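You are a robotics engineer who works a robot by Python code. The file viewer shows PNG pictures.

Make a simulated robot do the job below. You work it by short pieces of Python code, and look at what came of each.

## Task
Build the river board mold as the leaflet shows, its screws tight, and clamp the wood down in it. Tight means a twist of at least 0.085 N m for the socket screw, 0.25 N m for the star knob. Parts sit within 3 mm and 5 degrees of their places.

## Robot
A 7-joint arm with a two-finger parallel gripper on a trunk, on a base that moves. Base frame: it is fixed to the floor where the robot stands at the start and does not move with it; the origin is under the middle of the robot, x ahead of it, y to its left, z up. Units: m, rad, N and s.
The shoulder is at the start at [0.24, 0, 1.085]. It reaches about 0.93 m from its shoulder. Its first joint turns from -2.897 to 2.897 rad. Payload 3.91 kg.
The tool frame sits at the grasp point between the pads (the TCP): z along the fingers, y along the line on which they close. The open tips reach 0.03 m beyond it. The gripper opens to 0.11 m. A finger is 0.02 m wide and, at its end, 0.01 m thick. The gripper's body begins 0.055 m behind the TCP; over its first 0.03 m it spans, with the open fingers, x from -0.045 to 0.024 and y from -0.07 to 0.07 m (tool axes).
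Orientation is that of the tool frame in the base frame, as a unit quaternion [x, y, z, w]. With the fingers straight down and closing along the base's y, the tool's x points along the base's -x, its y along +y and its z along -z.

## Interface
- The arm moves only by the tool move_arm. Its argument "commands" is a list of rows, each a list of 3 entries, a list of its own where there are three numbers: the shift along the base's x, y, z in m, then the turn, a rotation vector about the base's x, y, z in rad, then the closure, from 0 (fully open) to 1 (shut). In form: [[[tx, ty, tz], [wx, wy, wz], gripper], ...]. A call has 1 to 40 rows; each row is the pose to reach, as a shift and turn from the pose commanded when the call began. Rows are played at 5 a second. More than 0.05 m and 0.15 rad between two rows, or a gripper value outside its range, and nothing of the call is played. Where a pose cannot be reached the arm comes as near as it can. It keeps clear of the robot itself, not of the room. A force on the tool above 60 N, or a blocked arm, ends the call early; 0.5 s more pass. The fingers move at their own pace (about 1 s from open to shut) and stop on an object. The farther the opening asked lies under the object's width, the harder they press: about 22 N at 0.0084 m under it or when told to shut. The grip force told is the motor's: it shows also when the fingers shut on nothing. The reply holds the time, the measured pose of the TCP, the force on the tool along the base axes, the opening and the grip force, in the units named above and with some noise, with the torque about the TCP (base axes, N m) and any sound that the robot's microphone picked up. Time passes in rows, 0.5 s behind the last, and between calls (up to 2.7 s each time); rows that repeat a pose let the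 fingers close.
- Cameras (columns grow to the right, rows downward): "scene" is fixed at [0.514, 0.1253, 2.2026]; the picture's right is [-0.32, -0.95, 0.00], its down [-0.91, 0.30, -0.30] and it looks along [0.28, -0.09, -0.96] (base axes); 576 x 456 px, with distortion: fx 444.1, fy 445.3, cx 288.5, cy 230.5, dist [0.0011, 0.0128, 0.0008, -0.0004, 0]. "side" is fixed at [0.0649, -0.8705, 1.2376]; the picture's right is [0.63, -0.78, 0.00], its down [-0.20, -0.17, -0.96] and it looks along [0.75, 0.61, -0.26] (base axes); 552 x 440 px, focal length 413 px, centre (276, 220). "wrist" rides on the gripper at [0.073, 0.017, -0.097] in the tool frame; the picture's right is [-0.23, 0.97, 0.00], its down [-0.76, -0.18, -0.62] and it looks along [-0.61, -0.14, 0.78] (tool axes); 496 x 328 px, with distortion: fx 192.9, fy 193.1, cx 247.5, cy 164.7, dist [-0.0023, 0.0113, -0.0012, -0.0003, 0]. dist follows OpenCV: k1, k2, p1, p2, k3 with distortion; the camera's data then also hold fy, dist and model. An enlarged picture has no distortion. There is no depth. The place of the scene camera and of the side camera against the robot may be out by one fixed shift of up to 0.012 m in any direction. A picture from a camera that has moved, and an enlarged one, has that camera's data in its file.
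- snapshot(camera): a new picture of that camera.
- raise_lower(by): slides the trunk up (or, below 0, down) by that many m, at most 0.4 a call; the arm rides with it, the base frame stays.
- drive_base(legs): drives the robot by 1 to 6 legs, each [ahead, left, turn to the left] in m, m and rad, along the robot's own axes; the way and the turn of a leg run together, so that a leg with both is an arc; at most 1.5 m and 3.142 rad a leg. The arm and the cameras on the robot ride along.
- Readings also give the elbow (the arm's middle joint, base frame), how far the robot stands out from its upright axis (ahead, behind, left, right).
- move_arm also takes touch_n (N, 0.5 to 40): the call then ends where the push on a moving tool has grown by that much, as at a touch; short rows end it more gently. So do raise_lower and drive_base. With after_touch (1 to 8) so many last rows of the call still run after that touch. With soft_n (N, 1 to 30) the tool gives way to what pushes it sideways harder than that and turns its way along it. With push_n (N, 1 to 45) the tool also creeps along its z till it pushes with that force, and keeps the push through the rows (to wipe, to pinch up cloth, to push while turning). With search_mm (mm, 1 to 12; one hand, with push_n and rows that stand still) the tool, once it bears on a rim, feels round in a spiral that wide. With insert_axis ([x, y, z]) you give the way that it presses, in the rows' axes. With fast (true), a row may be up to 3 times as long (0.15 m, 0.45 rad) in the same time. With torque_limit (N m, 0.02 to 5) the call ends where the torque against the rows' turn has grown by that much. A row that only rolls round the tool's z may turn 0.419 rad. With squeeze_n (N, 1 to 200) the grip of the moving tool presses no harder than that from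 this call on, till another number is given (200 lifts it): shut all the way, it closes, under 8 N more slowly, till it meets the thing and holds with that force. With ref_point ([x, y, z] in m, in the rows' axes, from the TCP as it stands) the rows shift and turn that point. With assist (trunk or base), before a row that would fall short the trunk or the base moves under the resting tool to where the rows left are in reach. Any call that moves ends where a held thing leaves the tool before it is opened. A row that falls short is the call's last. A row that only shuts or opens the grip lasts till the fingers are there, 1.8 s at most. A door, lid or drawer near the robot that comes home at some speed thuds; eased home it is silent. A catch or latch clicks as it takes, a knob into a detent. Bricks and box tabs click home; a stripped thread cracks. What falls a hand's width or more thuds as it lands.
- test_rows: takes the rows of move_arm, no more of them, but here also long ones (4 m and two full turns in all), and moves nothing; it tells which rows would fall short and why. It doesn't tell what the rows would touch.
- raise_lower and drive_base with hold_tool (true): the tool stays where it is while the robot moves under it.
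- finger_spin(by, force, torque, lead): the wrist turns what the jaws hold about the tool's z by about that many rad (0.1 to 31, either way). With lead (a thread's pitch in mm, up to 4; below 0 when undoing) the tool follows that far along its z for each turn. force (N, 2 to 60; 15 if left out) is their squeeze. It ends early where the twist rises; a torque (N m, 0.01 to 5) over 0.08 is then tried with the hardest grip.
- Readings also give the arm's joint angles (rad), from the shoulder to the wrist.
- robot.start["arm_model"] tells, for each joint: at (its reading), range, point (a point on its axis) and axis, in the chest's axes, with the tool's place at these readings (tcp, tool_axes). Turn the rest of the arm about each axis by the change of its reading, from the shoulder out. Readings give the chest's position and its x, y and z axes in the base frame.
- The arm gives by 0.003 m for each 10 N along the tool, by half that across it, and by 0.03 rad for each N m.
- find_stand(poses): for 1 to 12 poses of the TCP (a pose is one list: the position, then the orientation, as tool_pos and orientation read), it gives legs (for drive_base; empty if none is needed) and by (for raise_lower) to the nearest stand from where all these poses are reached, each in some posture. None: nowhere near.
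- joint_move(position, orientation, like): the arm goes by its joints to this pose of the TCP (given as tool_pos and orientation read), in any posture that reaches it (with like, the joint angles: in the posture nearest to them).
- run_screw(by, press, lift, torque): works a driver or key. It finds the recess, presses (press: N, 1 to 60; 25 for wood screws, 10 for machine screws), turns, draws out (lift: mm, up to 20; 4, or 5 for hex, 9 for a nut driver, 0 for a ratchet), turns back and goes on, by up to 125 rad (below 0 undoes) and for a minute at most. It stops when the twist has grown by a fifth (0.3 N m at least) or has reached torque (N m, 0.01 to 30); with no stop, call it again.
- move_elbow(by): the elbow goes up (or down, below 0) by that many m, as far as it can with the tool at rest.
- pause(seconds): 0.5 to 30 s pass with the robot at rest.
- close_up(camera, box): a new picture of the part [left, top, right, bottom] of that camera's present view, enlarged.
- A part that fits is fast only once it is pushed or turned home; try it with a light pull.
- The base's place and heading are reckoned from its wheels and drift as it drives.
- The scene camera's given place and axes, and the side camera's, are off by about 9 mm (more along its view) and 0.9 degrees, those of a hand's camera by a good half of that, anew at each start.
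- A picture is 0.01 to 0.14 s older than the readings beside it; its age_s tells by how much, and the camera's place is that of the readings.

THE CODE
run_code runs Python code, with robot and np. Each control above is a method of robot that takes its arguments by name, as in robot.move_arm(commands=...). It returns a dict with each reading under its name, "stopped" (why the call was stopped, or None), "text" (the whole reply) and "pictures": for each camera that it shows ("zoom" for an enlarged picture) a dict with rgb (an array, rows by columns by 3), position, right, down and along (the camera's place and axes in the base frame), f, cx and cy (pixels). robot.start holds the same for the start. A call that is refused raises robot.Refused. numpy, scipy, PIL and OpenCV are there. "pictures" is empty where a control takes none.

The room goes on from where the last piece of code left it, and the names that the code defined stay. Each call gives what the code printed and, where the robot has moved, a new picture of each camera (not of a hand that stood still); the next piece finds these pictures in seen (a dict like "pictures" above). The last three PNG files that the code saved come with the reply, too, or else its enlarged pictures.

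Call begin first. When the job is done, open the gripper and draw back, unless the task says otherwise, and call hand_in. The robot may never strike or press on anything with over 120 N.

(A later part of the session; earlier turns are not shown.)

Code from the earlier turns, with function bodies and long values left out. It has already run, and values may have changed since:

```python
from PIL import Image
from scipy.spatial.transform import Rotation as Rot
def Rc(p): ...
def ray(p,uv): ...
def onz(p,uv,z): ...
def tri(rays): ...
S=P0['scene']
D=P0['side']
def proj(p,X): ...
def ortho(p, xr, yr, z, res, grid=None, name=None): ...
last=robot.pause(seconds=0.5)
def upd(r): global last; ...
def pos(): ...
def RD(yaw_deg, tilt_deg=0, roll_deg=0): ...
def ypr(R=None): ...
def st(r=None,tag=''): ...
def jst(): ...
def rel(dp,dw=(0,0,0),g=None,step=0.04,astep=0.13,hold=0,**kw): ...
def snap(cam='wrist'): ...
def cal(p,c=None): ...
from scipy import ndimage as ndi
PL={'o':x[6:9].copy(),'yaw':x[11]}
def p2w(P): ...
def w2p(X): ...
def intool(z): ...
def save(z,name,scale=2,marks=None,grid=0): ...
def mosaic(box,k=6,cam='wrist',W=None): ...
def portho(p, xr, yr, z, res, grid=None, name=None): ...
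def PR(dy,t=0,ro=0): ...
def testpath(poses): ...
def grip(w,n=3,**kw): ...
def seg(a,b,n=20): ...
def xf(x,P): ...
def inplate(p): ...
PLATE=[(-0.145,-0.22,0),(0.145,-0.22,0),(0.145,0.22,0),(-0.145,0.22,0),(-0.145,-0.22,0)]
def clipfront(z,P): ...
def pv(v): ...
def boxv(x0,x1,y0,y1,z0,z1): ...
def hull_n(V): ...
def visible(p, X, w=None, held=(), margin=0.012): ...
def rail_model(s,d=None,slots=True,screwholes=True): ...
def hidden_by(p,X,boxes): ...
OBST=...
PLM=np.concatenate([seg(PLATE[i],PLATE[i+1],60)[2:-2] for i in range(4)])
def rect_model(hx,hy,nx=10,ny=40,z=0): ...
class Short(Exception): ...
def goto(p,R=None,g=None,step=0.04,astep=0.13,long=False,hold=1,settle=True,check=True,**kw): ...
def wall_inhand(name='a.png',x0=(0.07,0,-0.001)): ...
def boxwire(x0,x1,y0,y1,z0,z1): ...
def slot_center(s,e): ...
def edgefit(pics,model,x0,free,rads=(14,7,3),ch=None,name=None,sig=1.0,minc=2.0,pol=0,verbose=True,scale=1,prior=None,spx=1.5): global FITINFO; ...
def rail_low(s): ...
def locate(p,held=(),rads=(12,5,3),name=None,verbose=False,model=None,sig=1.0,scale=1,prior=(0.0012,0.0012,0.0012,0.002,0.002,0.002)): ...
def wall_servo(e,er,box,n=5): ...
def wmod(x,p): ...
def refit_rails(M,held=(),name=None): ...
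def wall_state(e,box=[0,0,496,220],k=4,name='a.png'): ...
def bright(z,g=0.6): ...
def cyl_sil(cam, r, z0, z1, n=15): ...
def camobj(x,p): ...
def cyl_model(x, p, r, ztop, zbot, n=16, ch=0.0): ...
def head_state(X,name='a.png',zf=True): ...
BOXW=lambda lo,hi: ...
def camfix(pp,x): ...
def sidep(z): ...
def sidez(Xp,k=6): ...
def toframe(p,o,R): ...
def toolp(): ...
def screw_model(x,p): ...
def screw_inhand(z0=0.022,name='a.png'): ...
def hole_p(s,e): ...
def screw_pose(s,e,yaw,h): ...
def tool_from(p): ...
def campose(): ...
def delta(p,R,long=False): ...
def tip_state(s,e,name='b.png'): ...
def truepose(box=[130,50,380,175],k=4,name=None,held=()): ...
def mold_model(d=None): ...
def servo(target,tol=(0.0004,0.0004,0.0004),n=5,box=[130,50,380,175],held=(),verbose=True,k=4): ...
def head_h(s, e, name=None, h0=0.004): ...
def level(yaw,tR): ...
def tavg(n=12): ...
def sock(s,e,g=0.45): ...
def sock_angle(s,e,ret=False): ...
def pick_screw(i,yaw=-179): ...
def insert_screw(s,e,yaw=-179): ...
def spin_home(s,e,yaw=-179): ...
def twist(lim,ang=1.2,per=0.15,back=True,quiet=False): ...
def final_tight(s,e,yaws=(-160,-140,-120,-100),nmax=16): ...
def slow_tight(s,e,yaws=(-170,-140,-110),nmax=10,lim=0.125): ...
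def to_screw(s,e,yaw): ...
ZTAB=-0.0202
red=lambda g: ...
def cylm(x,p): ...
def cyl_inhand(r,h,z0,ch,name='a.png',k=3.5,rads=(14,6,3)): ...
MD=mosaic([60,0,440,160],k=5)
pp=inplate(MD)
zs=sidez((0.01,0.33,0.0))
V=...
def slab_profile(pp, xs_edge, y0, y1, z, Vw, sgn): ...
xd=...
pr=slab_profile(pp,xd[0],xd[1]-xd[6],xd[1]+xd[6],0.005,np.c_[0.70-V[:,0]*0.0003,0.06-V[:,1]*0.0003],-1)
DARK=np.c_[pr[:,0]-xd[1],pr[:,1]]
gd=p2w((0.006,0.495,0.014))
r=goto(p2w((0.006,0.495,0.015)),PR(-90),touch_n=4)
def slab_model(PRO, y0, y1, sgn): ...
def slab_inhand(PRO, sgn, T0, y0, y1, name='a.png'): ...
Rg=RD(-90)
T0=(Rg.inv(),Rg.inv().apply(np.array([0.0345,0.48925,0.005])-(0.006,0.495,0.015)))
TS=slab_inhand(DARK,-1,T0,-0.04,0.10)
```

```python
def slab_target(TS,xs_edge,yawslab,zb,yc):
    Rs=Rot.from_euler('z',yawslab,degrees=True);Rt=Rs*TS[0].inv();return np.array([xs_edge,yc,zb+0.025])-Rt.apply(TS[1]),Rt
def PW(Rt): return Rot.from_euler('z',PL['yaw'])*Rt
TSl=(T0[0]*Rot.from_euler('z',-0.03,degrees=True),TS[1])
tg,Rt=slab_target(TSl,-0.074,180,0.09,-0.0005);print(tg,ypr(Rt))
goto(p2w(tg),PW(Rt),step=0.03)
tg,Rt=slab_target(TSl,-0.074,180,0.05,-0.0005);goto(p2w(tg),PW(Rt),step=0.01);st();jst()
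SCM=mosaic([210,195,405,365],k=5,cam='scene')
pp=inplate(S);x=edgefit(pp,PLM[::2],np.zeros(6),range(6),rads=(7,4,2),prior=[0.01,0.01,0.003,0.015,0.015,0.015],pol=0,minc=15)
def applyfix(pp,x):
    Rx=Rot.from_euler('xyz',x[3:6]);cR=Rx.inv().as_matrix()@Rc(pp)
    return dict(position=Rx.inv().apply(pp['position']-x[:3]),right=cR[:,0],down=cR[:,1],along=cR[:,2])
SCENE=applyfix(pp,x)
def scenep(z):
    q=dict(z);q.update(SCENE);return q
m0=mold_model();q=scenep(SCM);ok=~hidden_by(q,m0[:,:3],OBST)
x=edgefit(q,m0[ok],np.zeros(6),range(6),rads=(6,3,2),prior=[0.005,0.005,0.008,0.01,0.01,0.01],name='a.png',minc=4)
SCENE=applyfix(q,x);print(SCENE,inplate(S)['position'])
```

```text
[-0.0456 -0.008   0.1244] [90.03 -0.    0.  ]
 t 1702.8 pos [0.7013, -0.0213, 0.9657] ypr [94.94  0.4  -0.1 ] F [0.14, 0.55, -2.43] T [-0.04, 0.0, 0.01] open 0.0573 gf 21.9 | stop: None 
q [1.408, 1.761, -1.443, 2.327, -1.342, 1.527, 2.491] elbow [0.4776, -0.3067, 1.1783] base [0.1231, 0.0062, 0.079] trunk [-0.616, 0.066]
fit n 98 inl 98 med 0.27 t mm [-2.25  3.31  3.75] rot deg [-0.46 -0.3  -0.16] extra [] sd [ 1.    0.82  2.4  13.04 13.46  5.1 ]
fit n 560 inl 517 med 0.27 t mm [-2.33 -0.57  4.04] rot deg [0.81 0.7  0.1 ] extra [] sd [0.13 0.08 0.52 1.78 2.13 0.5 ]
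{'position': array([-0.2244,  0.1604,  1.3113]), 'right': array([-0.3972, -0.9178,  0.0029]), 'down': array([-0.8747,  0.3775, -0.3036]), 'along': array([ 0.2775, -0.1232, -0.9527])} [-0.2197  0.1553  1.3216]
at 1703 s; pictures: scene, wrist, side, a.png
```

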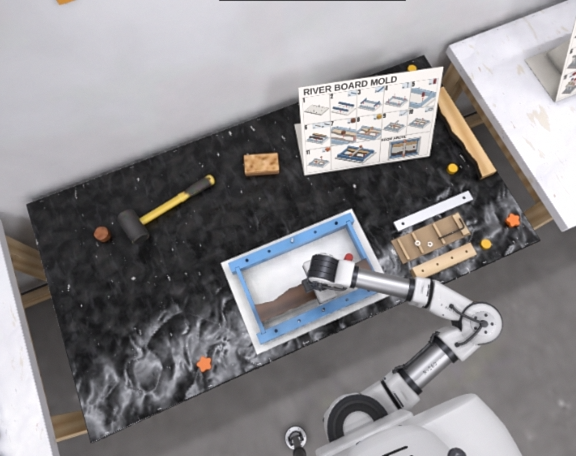

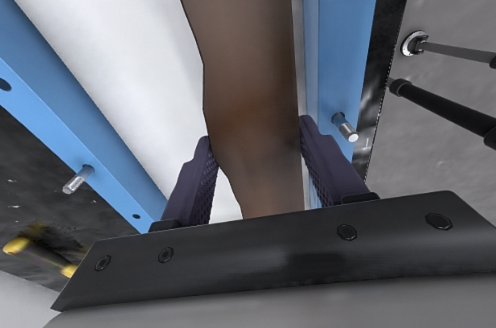

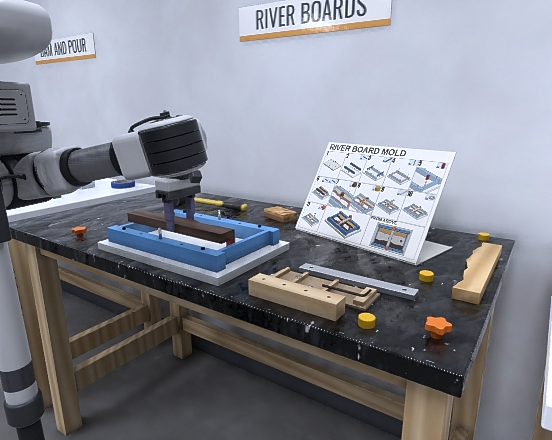

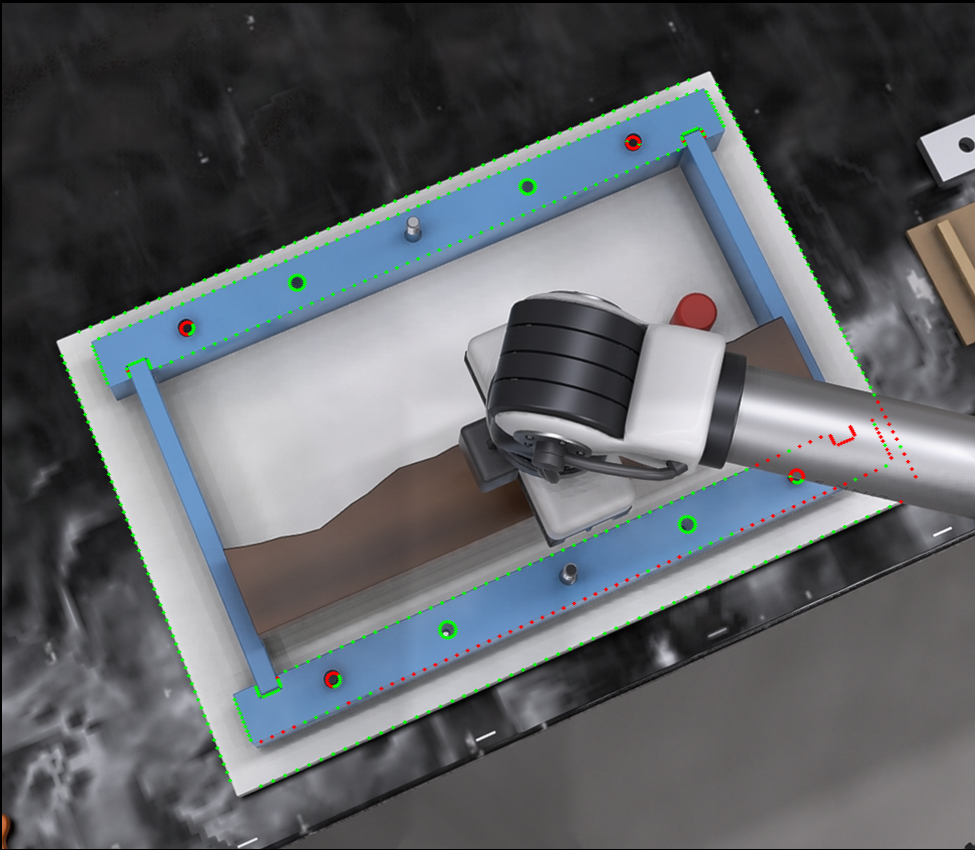

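```python
q=scenep(SCM)
xl=edgefit(q,np.r_[seg((-0.01,0.006,0),(0.09,0.006,0),30),seg((-0.01,-0.006,0),(0.09,-0.006,0),30)],[0,0.18,0.0397,0,0,0],[1,5],rads=(3,2))
xr_=edgefit(q,np.r_[seg((0.0,0.006,0),(0.09,0.006,0),30),seg((0.0,-0.006,0),(0.09,-0.006,0),30)],[0,-0.18,0.0397,0,0,0],[1,5],rads=(3,2))
def slab_world(name='a.png'):
    q=scenep(mosaic([240,235,385,335],k=6,cam='scene'));sd=sidep(mosaic([120,200,245,255],k=6,cam='side'))
    tp,tR=tool_from(inplate(cal(snap())));o=tp+tR.apply(TSl[1])
    L=0.1724
    def mod(x,p):
        if p is q: return np.r_[seg((0,0.04,0),(0,L-0.002,0),40),seg((0.002,L,0),(0.048,L,0),25),seg((0.025,-L,0),(0.046,-L,0),15)]
        return np.r_[seg((0,0.06,0),(0,L-0.002,0),30),seg((0,-L+0.002,0),(0,-0.06,0),30),seg((0.002,-L,0),(0.046,-L,0),15),seg((0,L,-0.002),(0,L,-0.023),10),seg((0,-L,-0.002),(0,-L,-0.023),10),seg((0,-L+0.002,-0.025),(0,-0.06,-0.025),20)]
    x=edgefit([q,sd],mod,np.r_[o,0,0,0],[0,1,2,3,5],rads=(6,3,2),name=name,minc=1.0)
    print('by wrist',o*1e3,'ends',xf(x,[[0.025,L,-0.025],[0.025,-L,-0.025]])*1e3);return x
xsw=slab_world()
```

```text
fit n 60 inl 59 med 0.72 t mm [  0.   179.91  39.7 ] rot deg [ 0.    0.   -0.04] extra [] sd [0.24 5.17]
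fit n 60 inl 60 med 0.5 t mm [   0.   -180.76   39.7 ] rot deg [ 0.    0.   -0.05] extra [] sd [0.29 5.43]
fit n 193 inl 176 med 0.26 t mm [-75.07   1.36  73.54] rot deg [0.27 0.   0.03] extra [] sd [0.13 0.14 0.11 0.77 1.04]
by wrist [-76.0721  -0.1108  74.4568] ends [[ -50.1515  173.8863   49.3481]
 [ -49.9954 -170.9099   47.7398]]
at 1703 s; pictures: a.png
```

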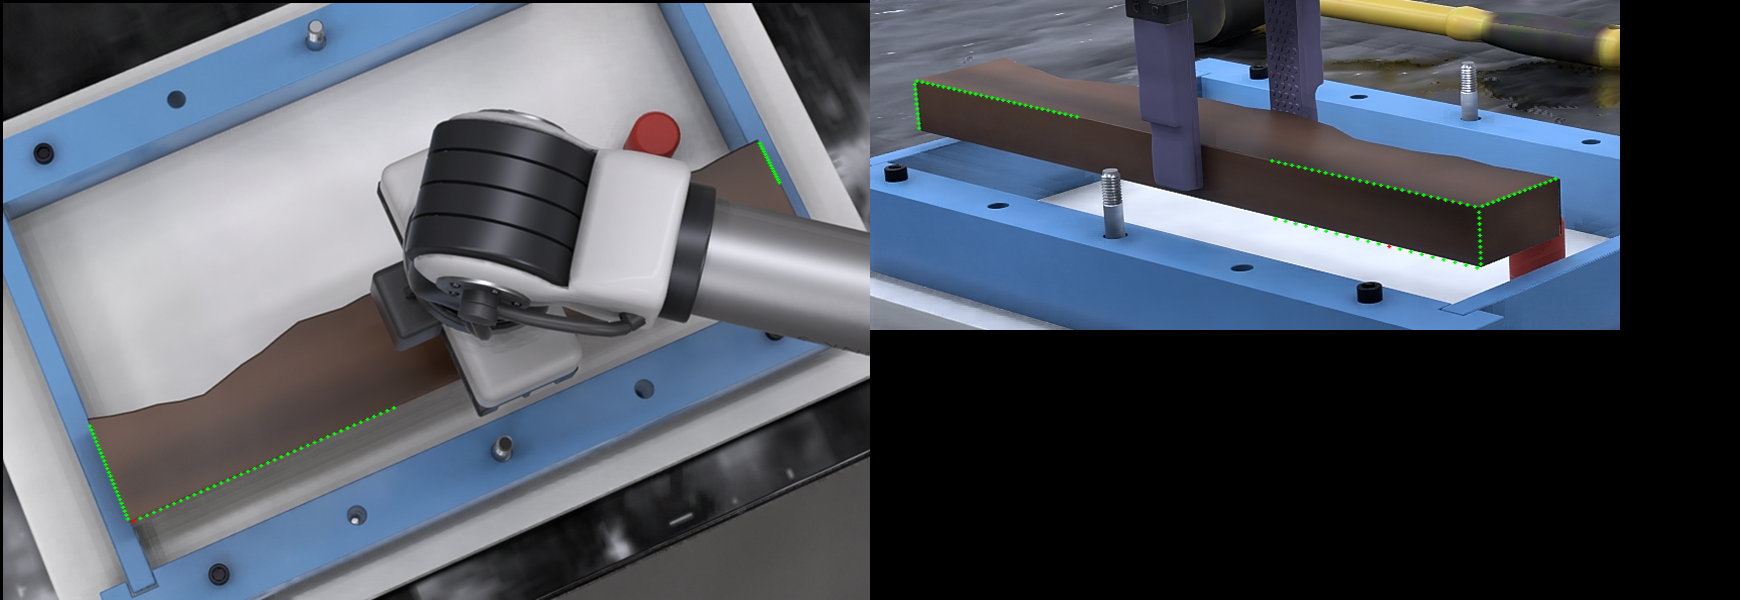

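```python
rel(pv((0.0005,-0.0019,-0.004)),hold=1);upd(robot.pause(seconds=0.5))
xsw=slab_world()
if abs(xsw[1]+0.0004)<0.0011:
    r=rel(pv((0,-(xsw[1]+0.0004)*0.6,-0.012)),step=0.001,touch_n=2.5);st()
    if not r['stopped']:
        r=rel((0,0,-0.037),step=0.002,touch_n=6);st();upd(robot.pause(seconds=0.5));st()
    tp,tR=tool_from(inplate(cal(snap())));print('slab origin',(tp+tR.apply(TSl[1]))*1e3)
```

```text
fit n 184 inl 168 med 0.28 t mm [-74.    -0.56  70.26] rot deg [ 0.25  0.   -0.04] extra [] sd [0.13 0.14 0.11 0.76 1.02]
by wrist [-74.09    -1.3431  70.9079] ends [[ -48.8886  171.9282   46.0017]
 [ -49.1031 -172.8685   44.5173]]
 t 1707.0 pos [0.7021, -0.023, 0.9492] ypr [94.94  0.4  -0.1 ] F [-0.3, -1.2, -3.1] T [-0.02, -0.02, -0.01] open 0.0573 gf 22.1 | stop: None 
 t 1711.5 pos [0.7021, -0.023, 0.9157] ypr [95.03  0.24 -0.09] F [-0.4, 0.0, -2.4] T [-0.05, -0.01, 0.0] open 0.0573 gf 22.0 | stop: stopped in row 19: the force on the tool changed by as much as was asked; the commanded pose now lies on the row's line, as far along as the tool got 
 t 1712.0 pos [0.7023, -0.0231, 0.9157] ypr [95.03  0.24 -0.09] F [-0.15, 0.04, -2.75] T [-0.04, -0.01, -0.01] open 0.0573 gf 21.9 | stop: None 
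slab origin [-74.6624  -1.5526  25.7564]
at 1712 s; pictures: scene, wrist, side, a.png
```

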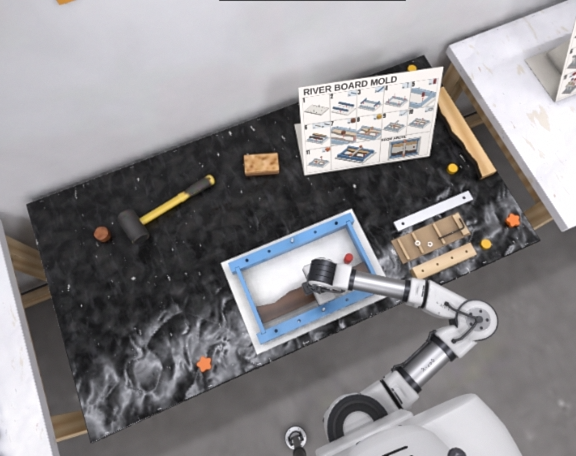

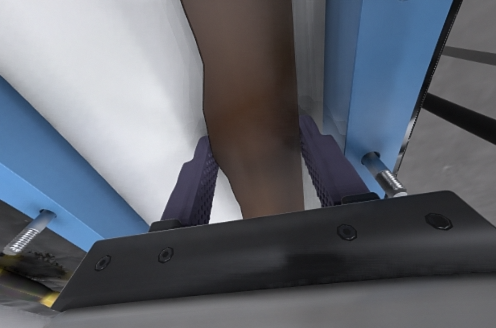

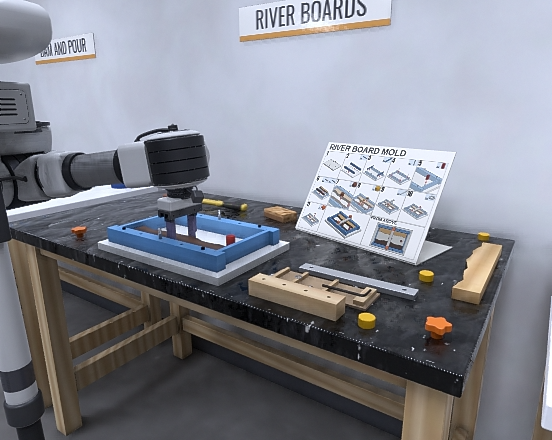

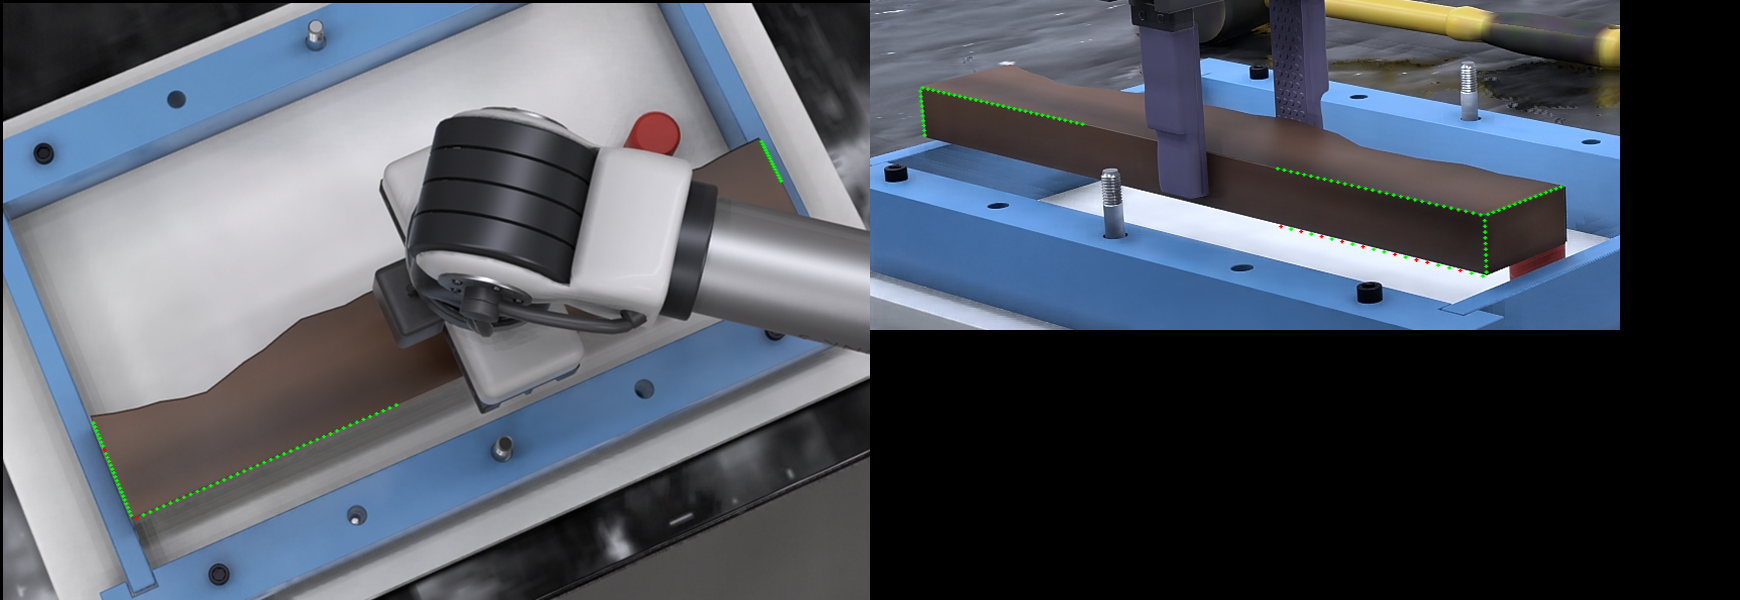

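```python
rel((0,0,-0.0008),hold=1);grip(0.0635);st()
r=rel((0,0,0.03),step=0.004,touch_n=3);st();assert not r['stopped']
rel((0,0,0.06));
goto(p2w((-0.003,0.0005,0.11)),PR(180),g=1-0.078/0.11);st()
M=mosaic([30,0,470,215],k=3.5);SLABS=True
tp,tR,q=locate(M,model=np.r_[rail_model(-1),PLM]);print(FITINFO,tp*1e3)
def slab_onplate(q,PRO,sgn,x0,name='a.png',flip=False):
    P=PRO if not flip else np.c_[-PRO[::-1,0],PRO[::-1,1]]
    m=slab_model(np.c_[P[:,0],P[:,1]+0.0003],-0.168,0.168,sgn)[50:];m=m[visible(q,xf(np.array(x0),m[:,:3]))]
    return edgefit(q,m,x0,[0,1,5],rads=(12,5,3),name=name)
wmax=lambda P,a,b:np.interp(np.linspace(a,b,21),P[:,0],P[:,1]).max()
DARKP=np.c_[-DARK[::-1,0],DARK[::-1,1]]
print(wmax(DARKP,0.040,0.050),wmax(DARKP,-0.048,-0.038))
im=ortho(q,(-0.13,0.02),(-0.2,0.2),0.025,0.0003,0.025,'a.png')
```

```text
t 1713.6 pos [0.7023, -0.0246, 0.9151] ypr [95.03  0.24 -0.09] F [-0.25, -0.07, 0.29] T [0.01, 0.0, 0.03] open 0.0633 gf 0.0 | stop: None 
 t 1715.5 pos [0.7029, -0.0237, 0.9461] ypr [95.03  0.24 -0.09] F [-0.6, 1.3, -0.7] T [-0.02, 0.04, -0.01] open 0.0633 gf 0.1 | stop: None 
 t 1719.9 pos [0.7441, -0.0102, 0.9902] ypr [-175.07    0.1    -0.23] F [0.12, -0.4, -0.08] T [0.01, 0.0, -0.01] open 0.0785 gf 0.0 | stop: None 
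{'n': 94, 'inl': 85, 'sd': array([0.0003, 0.0004, 0.0003, 0.0013, 0.0019, 0.0015])} [ -3.5908   0.4944 109.0973]
0.05256926472513286 0.05241344175283291
at 1720 s; pictures: scene, wrist, side, a.png
```

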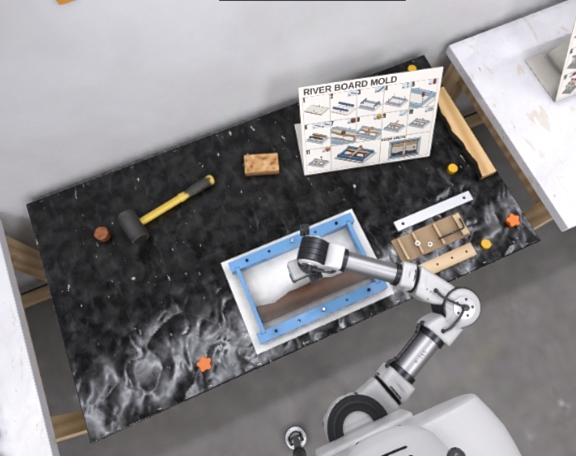

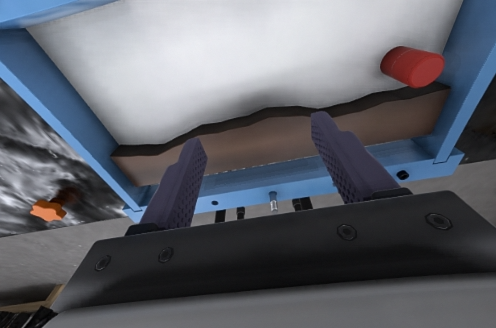

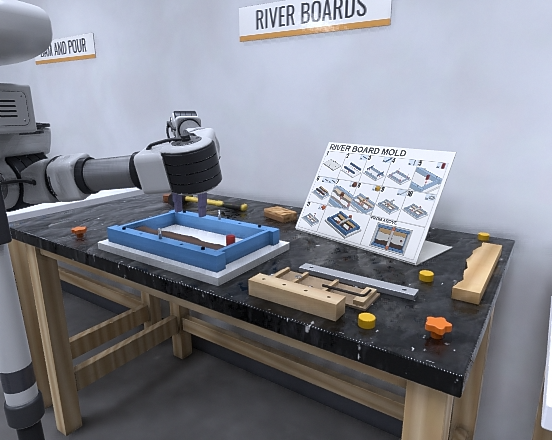

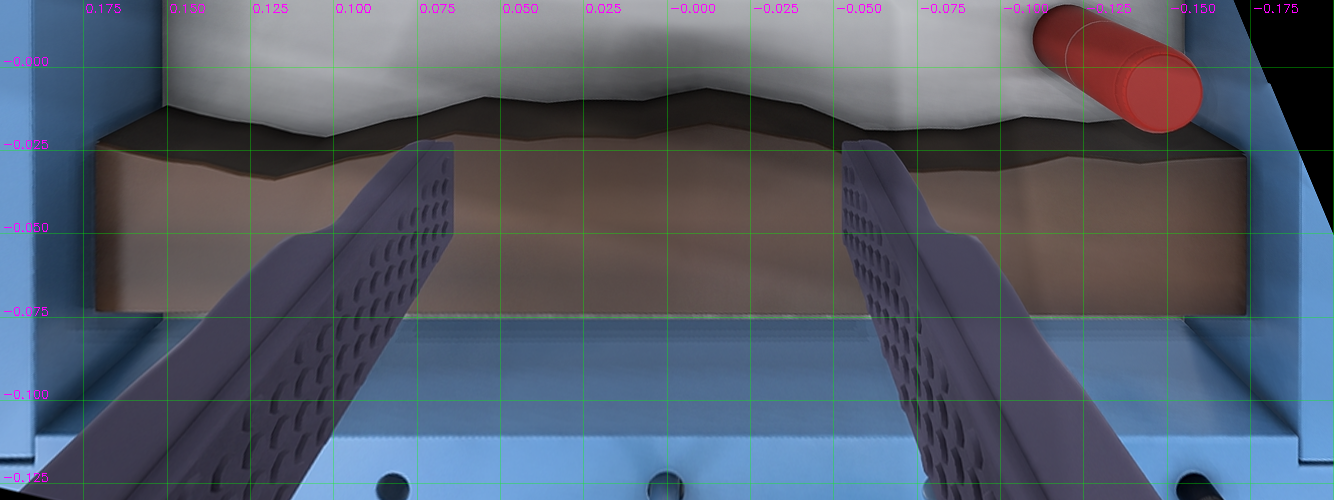

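```python
r=goto(p2w((-0.003,0.0005,0.05)),PR(180),step=0.02,touch_n=4);assert not r['stopped']
r=goto(p2w((-0.003,0.0005,0.0345)),PR(180),step=0.01,touch_n=4);assert not r['stopped']
r=rel(pv((-0.036,0,0)),step=0.0015,touch_n=7);st();print(w2p(pos())*1e3)
rel(pv((0.008,0,0)),step=0.004);rel((0,0,0.03),step=0.01);rel((0,0,0.09))
goto(p2w((-0.13,0.0,0.20)),PR(180));st()
M=mosaic([20,0,476,200],k=4)
tp,tR,q=locate(M,model=np.r_[rail_model(-1),PLM],rads=(8,4,3));print(FITINFO,tp*1e3)
im=ortho(q,(-0.13,0.02),(-0.2,0.2),0.025,0.0003,0.025,'a.png')
```

```text
t 1729.8 pos [0.7138, -0.012, 0.9154] ypr [-174.5     0.01    0.11] F [1.8, -0.4, 0.8] T [0.04, -0.04, -0.01] open 0.0785 gf 0.1 | stop: stopped in row 22: the force on the tool changed by as much as was asked; the commanded pose now lies on the row's line, as far along as the tool got 
[-32.4675   1.2002  34.4283]
 t 1734.4 pos [0.6188, -0.0227, 1.0811] ypr [-175.18   -0.22    0.12] F [0.11, -0.18, 0.11] T [-0.01, 0.0, -0.03] open 0.0785 gf 0.1 | stop: None 
{'n': 253, 'inl': 249, 'sd': array([0.0002, 0.0003, 0.0001, 0.001 , 0.0013, 0.0004])} [-128.4741   -1.0539  200.1493]
at 1734 s; pictures: scene, wrist, side, a.png
```

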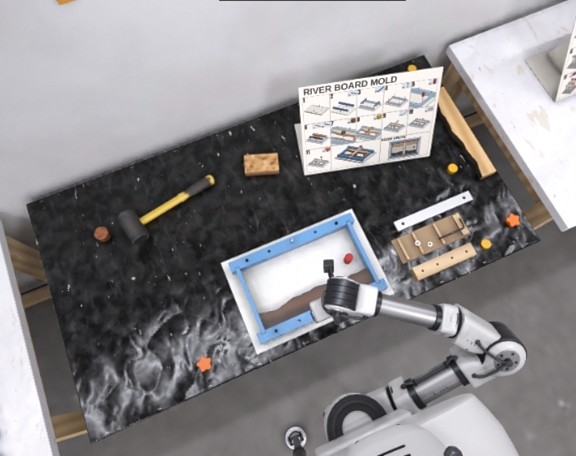

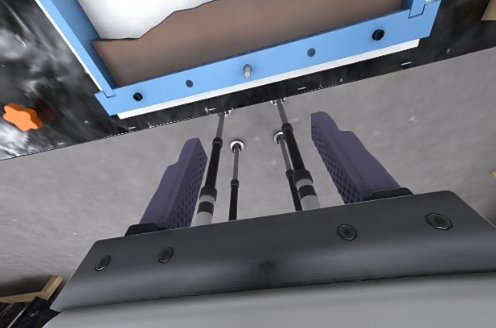

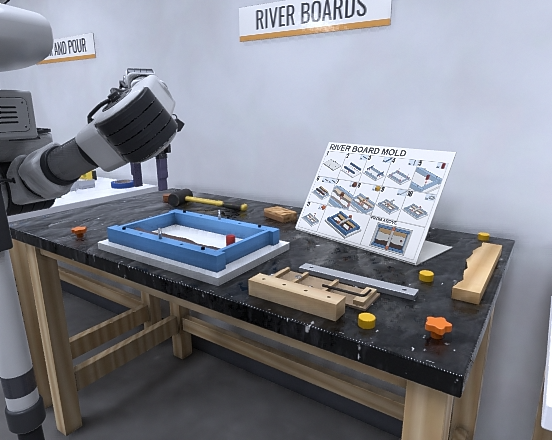

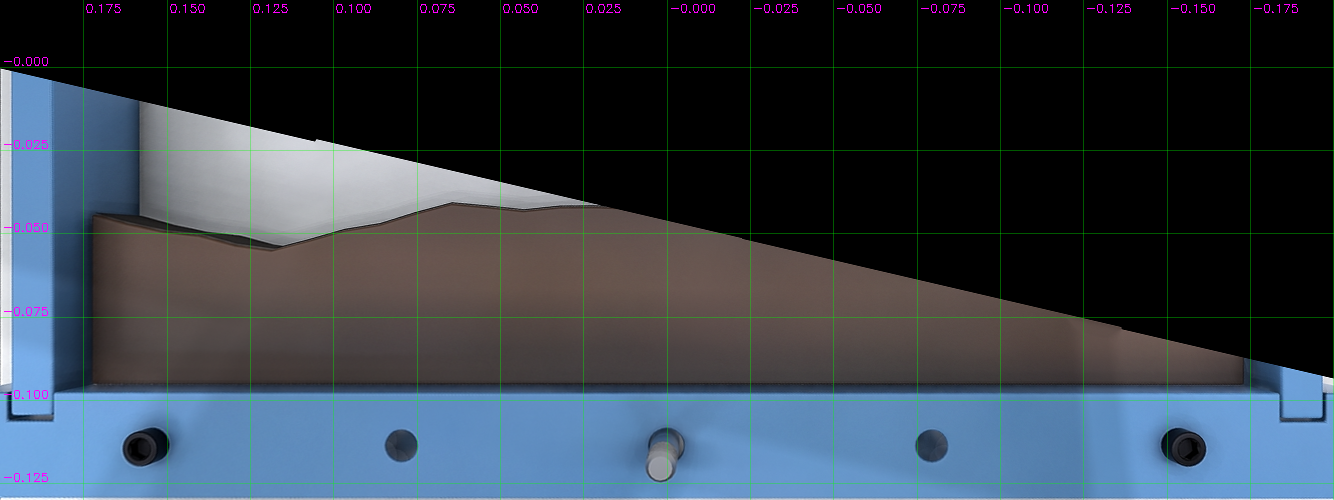

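```python
OBST.append(((-0.096,-0.174,0),(-0.037,0.174,0.0255)))
W=cal(snap());bp=np.array(last['robot x, y, heading'])
def tobase(X): return Rot.from_euler('z',-bp[2]).apply(np.array(X)-(bp[0],bp[1],0))
for uv in [(222,112),(237,146),(278,102),(279,135)]: print('foot',tobase(onz(W,uv,0.02)))
print('table edge',w2p(onz(W,(150,128),0.8608)),w2p(onz(W,(400,70),0.8608)),tobase(onz(W,(260,104),0.8608)))
Sp=scenep(S);Dp=sidep(D)
for n,a,b in [('TL',(298.5,87.5),(327,142)),('TR',(443,68),(456,153)),('BL',(304.5,175.5),(296,229)),('BR',(429,157),(421,261)),('yel3',(412,68),(484,234)),('yel2',(453,168),(426,272)),('yel1',(486,244),(367,316)),('knobR',(513,220),(438,323)),('slab near R',(496,172),(476,291))]:
    X,e_=tri([ray(Sp,a),ray(Dp,b)]);print(n,X,np.round(e_[0],4))
print('foot of leaflet',onz(Dp,(452,246),ZTAB),'table back right',onz(Dp,(516,240),ZTAB))
goto(p2w((-0.15,-0.30,0.30)),PR(-120,15),g=0.0);st();jst()
Image.fromarray(snap()['rgb']).resize((992,656),Image.LANCZOS).save('a.png')
```

```text
foot [0.1097 0.1807 0.02  ]
foot [-0.1568  0.1532  0.02  ]
foot [ 0.0948 -0.1704  0.02  ]
foot [-0.1349 -0.1489  0.02  ]
table edge [-0.178   0.1949 -0.0202] [-0.178  -0.219  -0.0202] [ 0.4399 -0.0728  0.8608]
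TL [ 0.4572 -0.1668  0.2472] 0.0031
TR [ 0.3583 -0.5769  0.2433] 0.0002
BL [ 0.3158 -0.1351 -0.0186] 0.0008
BR [ 0.2145 -0.5458 -0.0101] 0.0082
yel3 [ 0.5351 -0.6453 -0.0029] 0.0009
yel2 [ 0.1409 -0.5841 -0.0004] 0.0004
yel1 [-0.122  -0.5509 -0.0016] 0.0008
knobR [-0.0892 -0.6641  0.0053] 0.0001
slab near R [ 0.0707 -0.6972  0.0106] 0.0008
foot of leaflet [ 0.4221 -0.5818 -0.0202] table back right [ 0.582  -0.7246 -0.0202]
Traceback (most recent call last):
  File "code97", line 11, in <module>
    goto(p2w((-0.15,-0.30,0.30)),PR(-120,15),g=0.0);st();jst()
    ~~~~^^^^^^^^^^^^^^^^^^^^^^^^^^^^^^^^^^^^^^^^^^^
  File "code41", line 7, in goto
    if 'every row' not in t: raise Short(t)
                             ^^^^^^^^^^^^^^
Short: would fall short: row 7, 8, 9 (row 7: the arm would meet the robot's body; short by 0.006 m and 0.017 rad; another posture of the arm reaches the last pose; with assist the robot looks for a place from which the rows are in reach)
at 1734 s; pictures: scene, wrist, side
```

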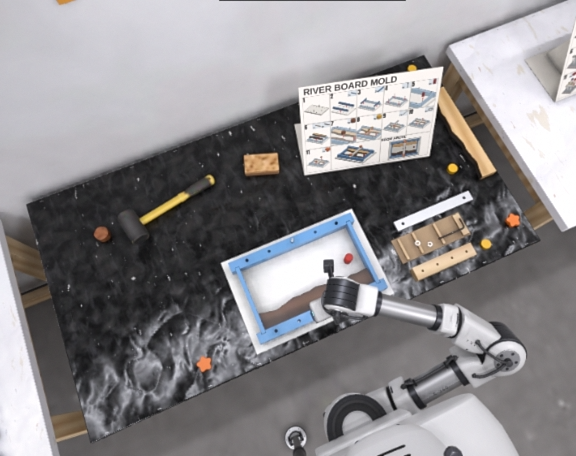

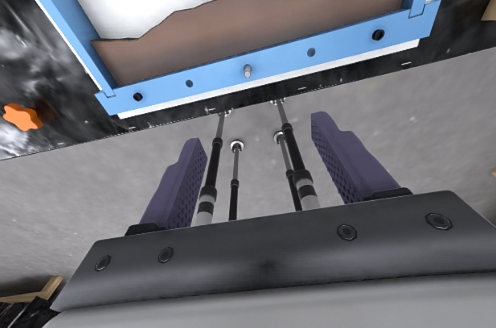

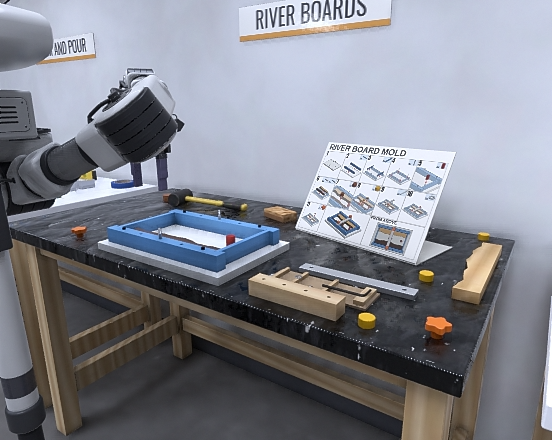

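```python
goto(p2w((-0.10,-0.25,0.20)),PR(-150),g=0.0)
goto(p2w((-0.10,-0.42,0.20)),PR(-135,5));st();jst()
W=cal(snap())
path=[p2w((-0.54+0.34*np.cos(a),-0.80+0.34*np.sin(a),-0.881)) for a in np.linspace(0,2*np.pi,40)]
save(W,'a.png',2.5,[path,[p2w((-0.757,-0.79,-0.881))]]);
```

```text
t 1739.0 pos [0.6835, -0.4381, 1.0833] ypr [-130.04    4.87   -0.12] F [0.01, 0.13, -0.05] T [0.0, -0.04, 0.04] open 0.1101 gf 0.0 | stop: None 
q [1.756, 1.869, -1.4, 1.412, -1.375, 1.82, -1.096] elbow [0.3581, -0.3215, 1.203] base [0.1231, 0.0062, 0.079] trunk [-0.606, 0.077]
at 1739 s; pictures: scene, wrist, side, a.png
```

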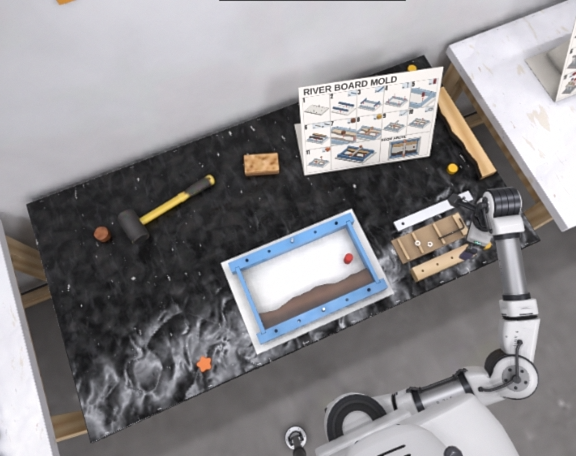

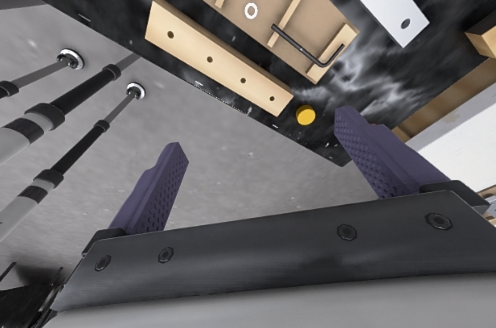

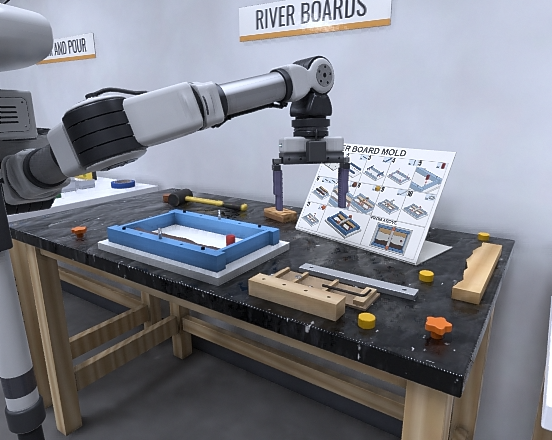

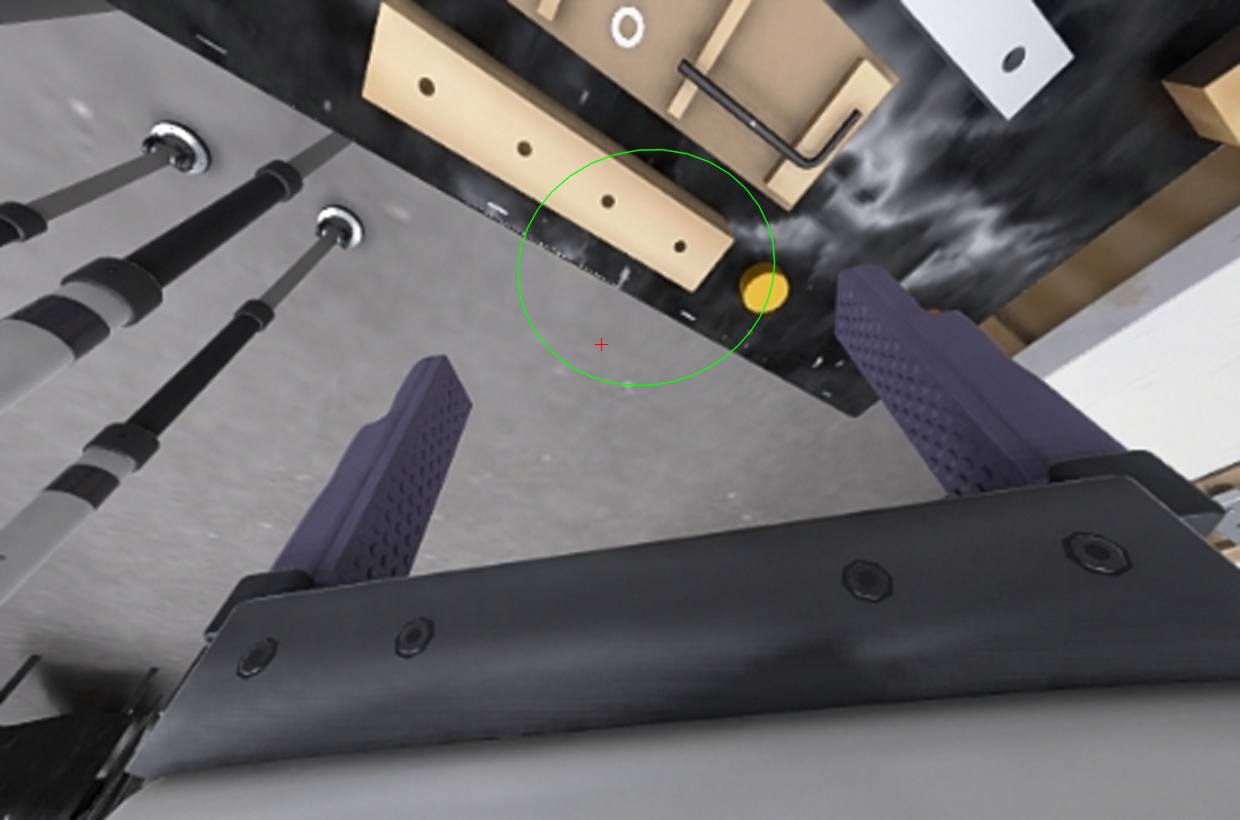

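```python
goto(p2w((-0.05,-0.15,0.22)),PR(-120));goto(p2w((-0.06,0.10,0.24)),PR(-90))
def basep():
    b=last['robot x, y, heading'];return w2p((b[0],b[1],0))[:2],b[2]-PL['yaw']
def drive_to(X,Y,turn=0.0):
    b,h=basep();d=Rot.from_euler('z',-h).apply([X-b[0],Y-b[1],0])
    legs=[[0,float(d[1]),0],[float(d[0]),0,0]] if d[0]>0 else [[float(d[0]),0,0],[0,float(d[1]),0]]
    legs=[l for l in legs if abs(l[0])+abs(l[1])>0.004]
    if turn: legs.append([0,0,turn])
    r=upd(robot.drive_base(legs=legs));print(legs,r['stopped']);upd(robot.pause(seconds=1));print('base in plate frame',basep());return r
print(basep())
drive_to(-0.56,-0.40);st();jst()
goto(p2w((0.0,-0.12,0.24)),PR(-90));goto(p2w((-0.02,-0.05,0.26)),PR(0,-8));st();jst()
M=mosaic([40,0,460,215],k=4)
save(inplate(M),'a.png',0.8,[PLATE]+BOXW((-0.125,-0.2,0),(-0.095,0.2,0.04))+BOXW((0.095,-0.2,0),(0.125,0.2,0.04)));
```

```text
(array([-0.6194,  0.0704]), np.float64(-0.007525614804125544))
[[0, -0.4699188341636997, 0], [0.06292303559380677, 0, 0]] None
base in plate frame (array([-0.5582, -0.4034]), np.float64(0.002474385195874451))
 t 1750.0 pos [0.7793, -0.382, 1.1198] ypr [-84.89   0.08  -0.08] F [-0.13, 0.14, -0.28] T [0.02, 0.01, 0.03] open 0.1101 gf 0.0 | stop: None 
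q [1.155, 1.988, -1.058, 2.171, -0.934, 1.716, -0.403] elbow [0.6419, -0.7083, 1.2533] base [0.225, -0.4605, 0.089] trunk [-0.606, 0.077]
 t 1756.2 pos [0.7333, -0.0621, 1.1405] ypr [ 4.6  -8.14  0.1 ] F [0.1, 0.1, 0.12] T [0.01, 0.03, 0.04] open 0.1101 gf 0.0 | stop: None 
q [0.049, 1.888, -1.204, 1.627, -1.068, 1.876, -1.396] elbow [0.801, -0.3978, 1.213] base [0.225, -0.4605, 0.089] trunk [-0.606, 0.077]
at 1756 s; pictures: scene, wrist, side, a.png
```

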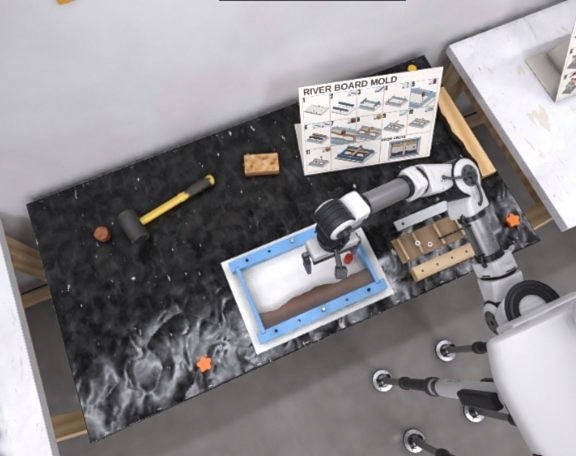

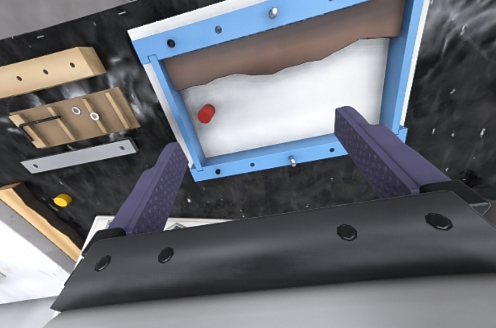

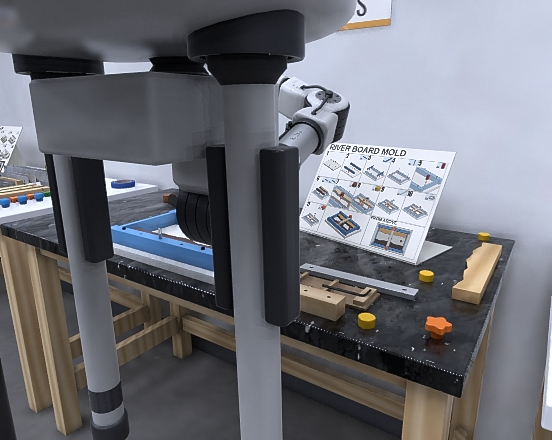

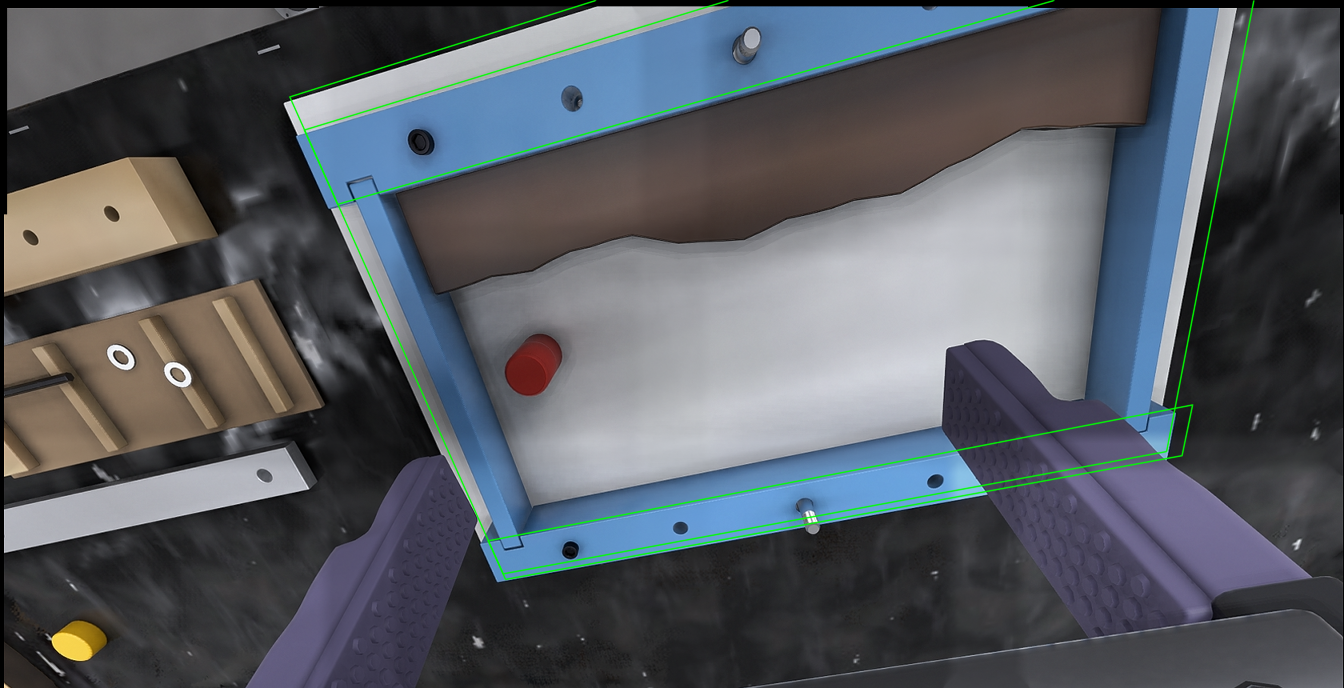

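```python
def mold_model(d=None):
    return np.r_[PLM,rail_model(-1,None if d is None else d[:3],slots=False,screwholes=False),rail_model(1,None if d is None else d[3:6],slots=False,screwholes=False)]
def reloc(M,coarse=True,w=1.0,name='a.png',held=()):
    pp=inplate(M);m0=mold_model();ok=visible(pp,m0[:,:3],margin=0.03 if coarse else 0.012,held=held)&~hidden_by(pp,m0[:,:3],OBST)
    m=m0[ok];x=np.zeros(6)
    if coarse:
        # grid search on edge strength
        g=ndi.gaussian_filter(pp['rgb'].astype(np.float32),(2.5,2.5,0));E=np.sqrt((ndi.sobel(g,0)**2+ndi.sobel(g,1)**2).sum(2));E=np.minimum(E,np.percentile(E,97))
        best=(-1,None)
        for dx in np.arange(-0.02,0.0201,0.001):
            for dy in np.arange(-0.02,0.0201,0.001):
                for da in np.arange(-0.03,0.0301,0.005):
                    c,s=np.cos(da),np.sin(da);P=m[::3,:3]@np.array([[c,s,0],[-s,c,0],[0,0,1]])+(dx,dy,0)
                    uv=proj(pp,P).round().astype(int);sc=E[uv[:,1].clip(0,E.shape[0]-1),uv[:,0].clip(0,E.shape[1]-1)].mean()
                    if sc>best[0]: best=(sc,(dx,dy,da))
        x[[0,1,5]]=best[1]
    x=edgefit(pp,m,x,range(6),rads=(7,4,3),name=name,prior=[0.005,0.005,0.001,0.002,0.002,0.01])
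    PL['o']=PL['o']+w*pv((x[0],x[1],0));PL['yaw']+=w*x[5];print('PL',PL,basep());return x
reloc(M)
goto(p2w((0.03,-0.06,0.25)),PR(-120,-5));M=mosaic([40,0,460,215],k=4);reloc(M,False,0.5);
```

```text
fit n 271 inl 271 med 0.25 t mm [ 2.12 -5.85 -1.47] rot deg [-0.02 -0.06 -0.22] extra [] sd [0.06 0.1  0.1  0.77 1.14 0.51]
PL {'o': array([ 0.7489, -0.016 ,  0.881 ]), 'yaw': np.float64(0.08274339551119586)} (array([-0.5588, -0.3996]), np.float64(0.006256604488804135))
fit n 268 inl 268 med 0.01 t mm [-1.36 -0.62  0.09] rot deg [ 0.07 -0.04  0.06] extra [] sd [0.06 0.1  0.14 0.97 1.28 0.54]
PL {'o': array([ 0.7482, -0.0164,  0.881 ]), 'yaw': np.float64(0.08328177142768697)} (array([-0.5583, -0.399 ]), np.float64(0.005718228572313022))
at 1761 s; pictures: scene, wrist, side, a.png
```

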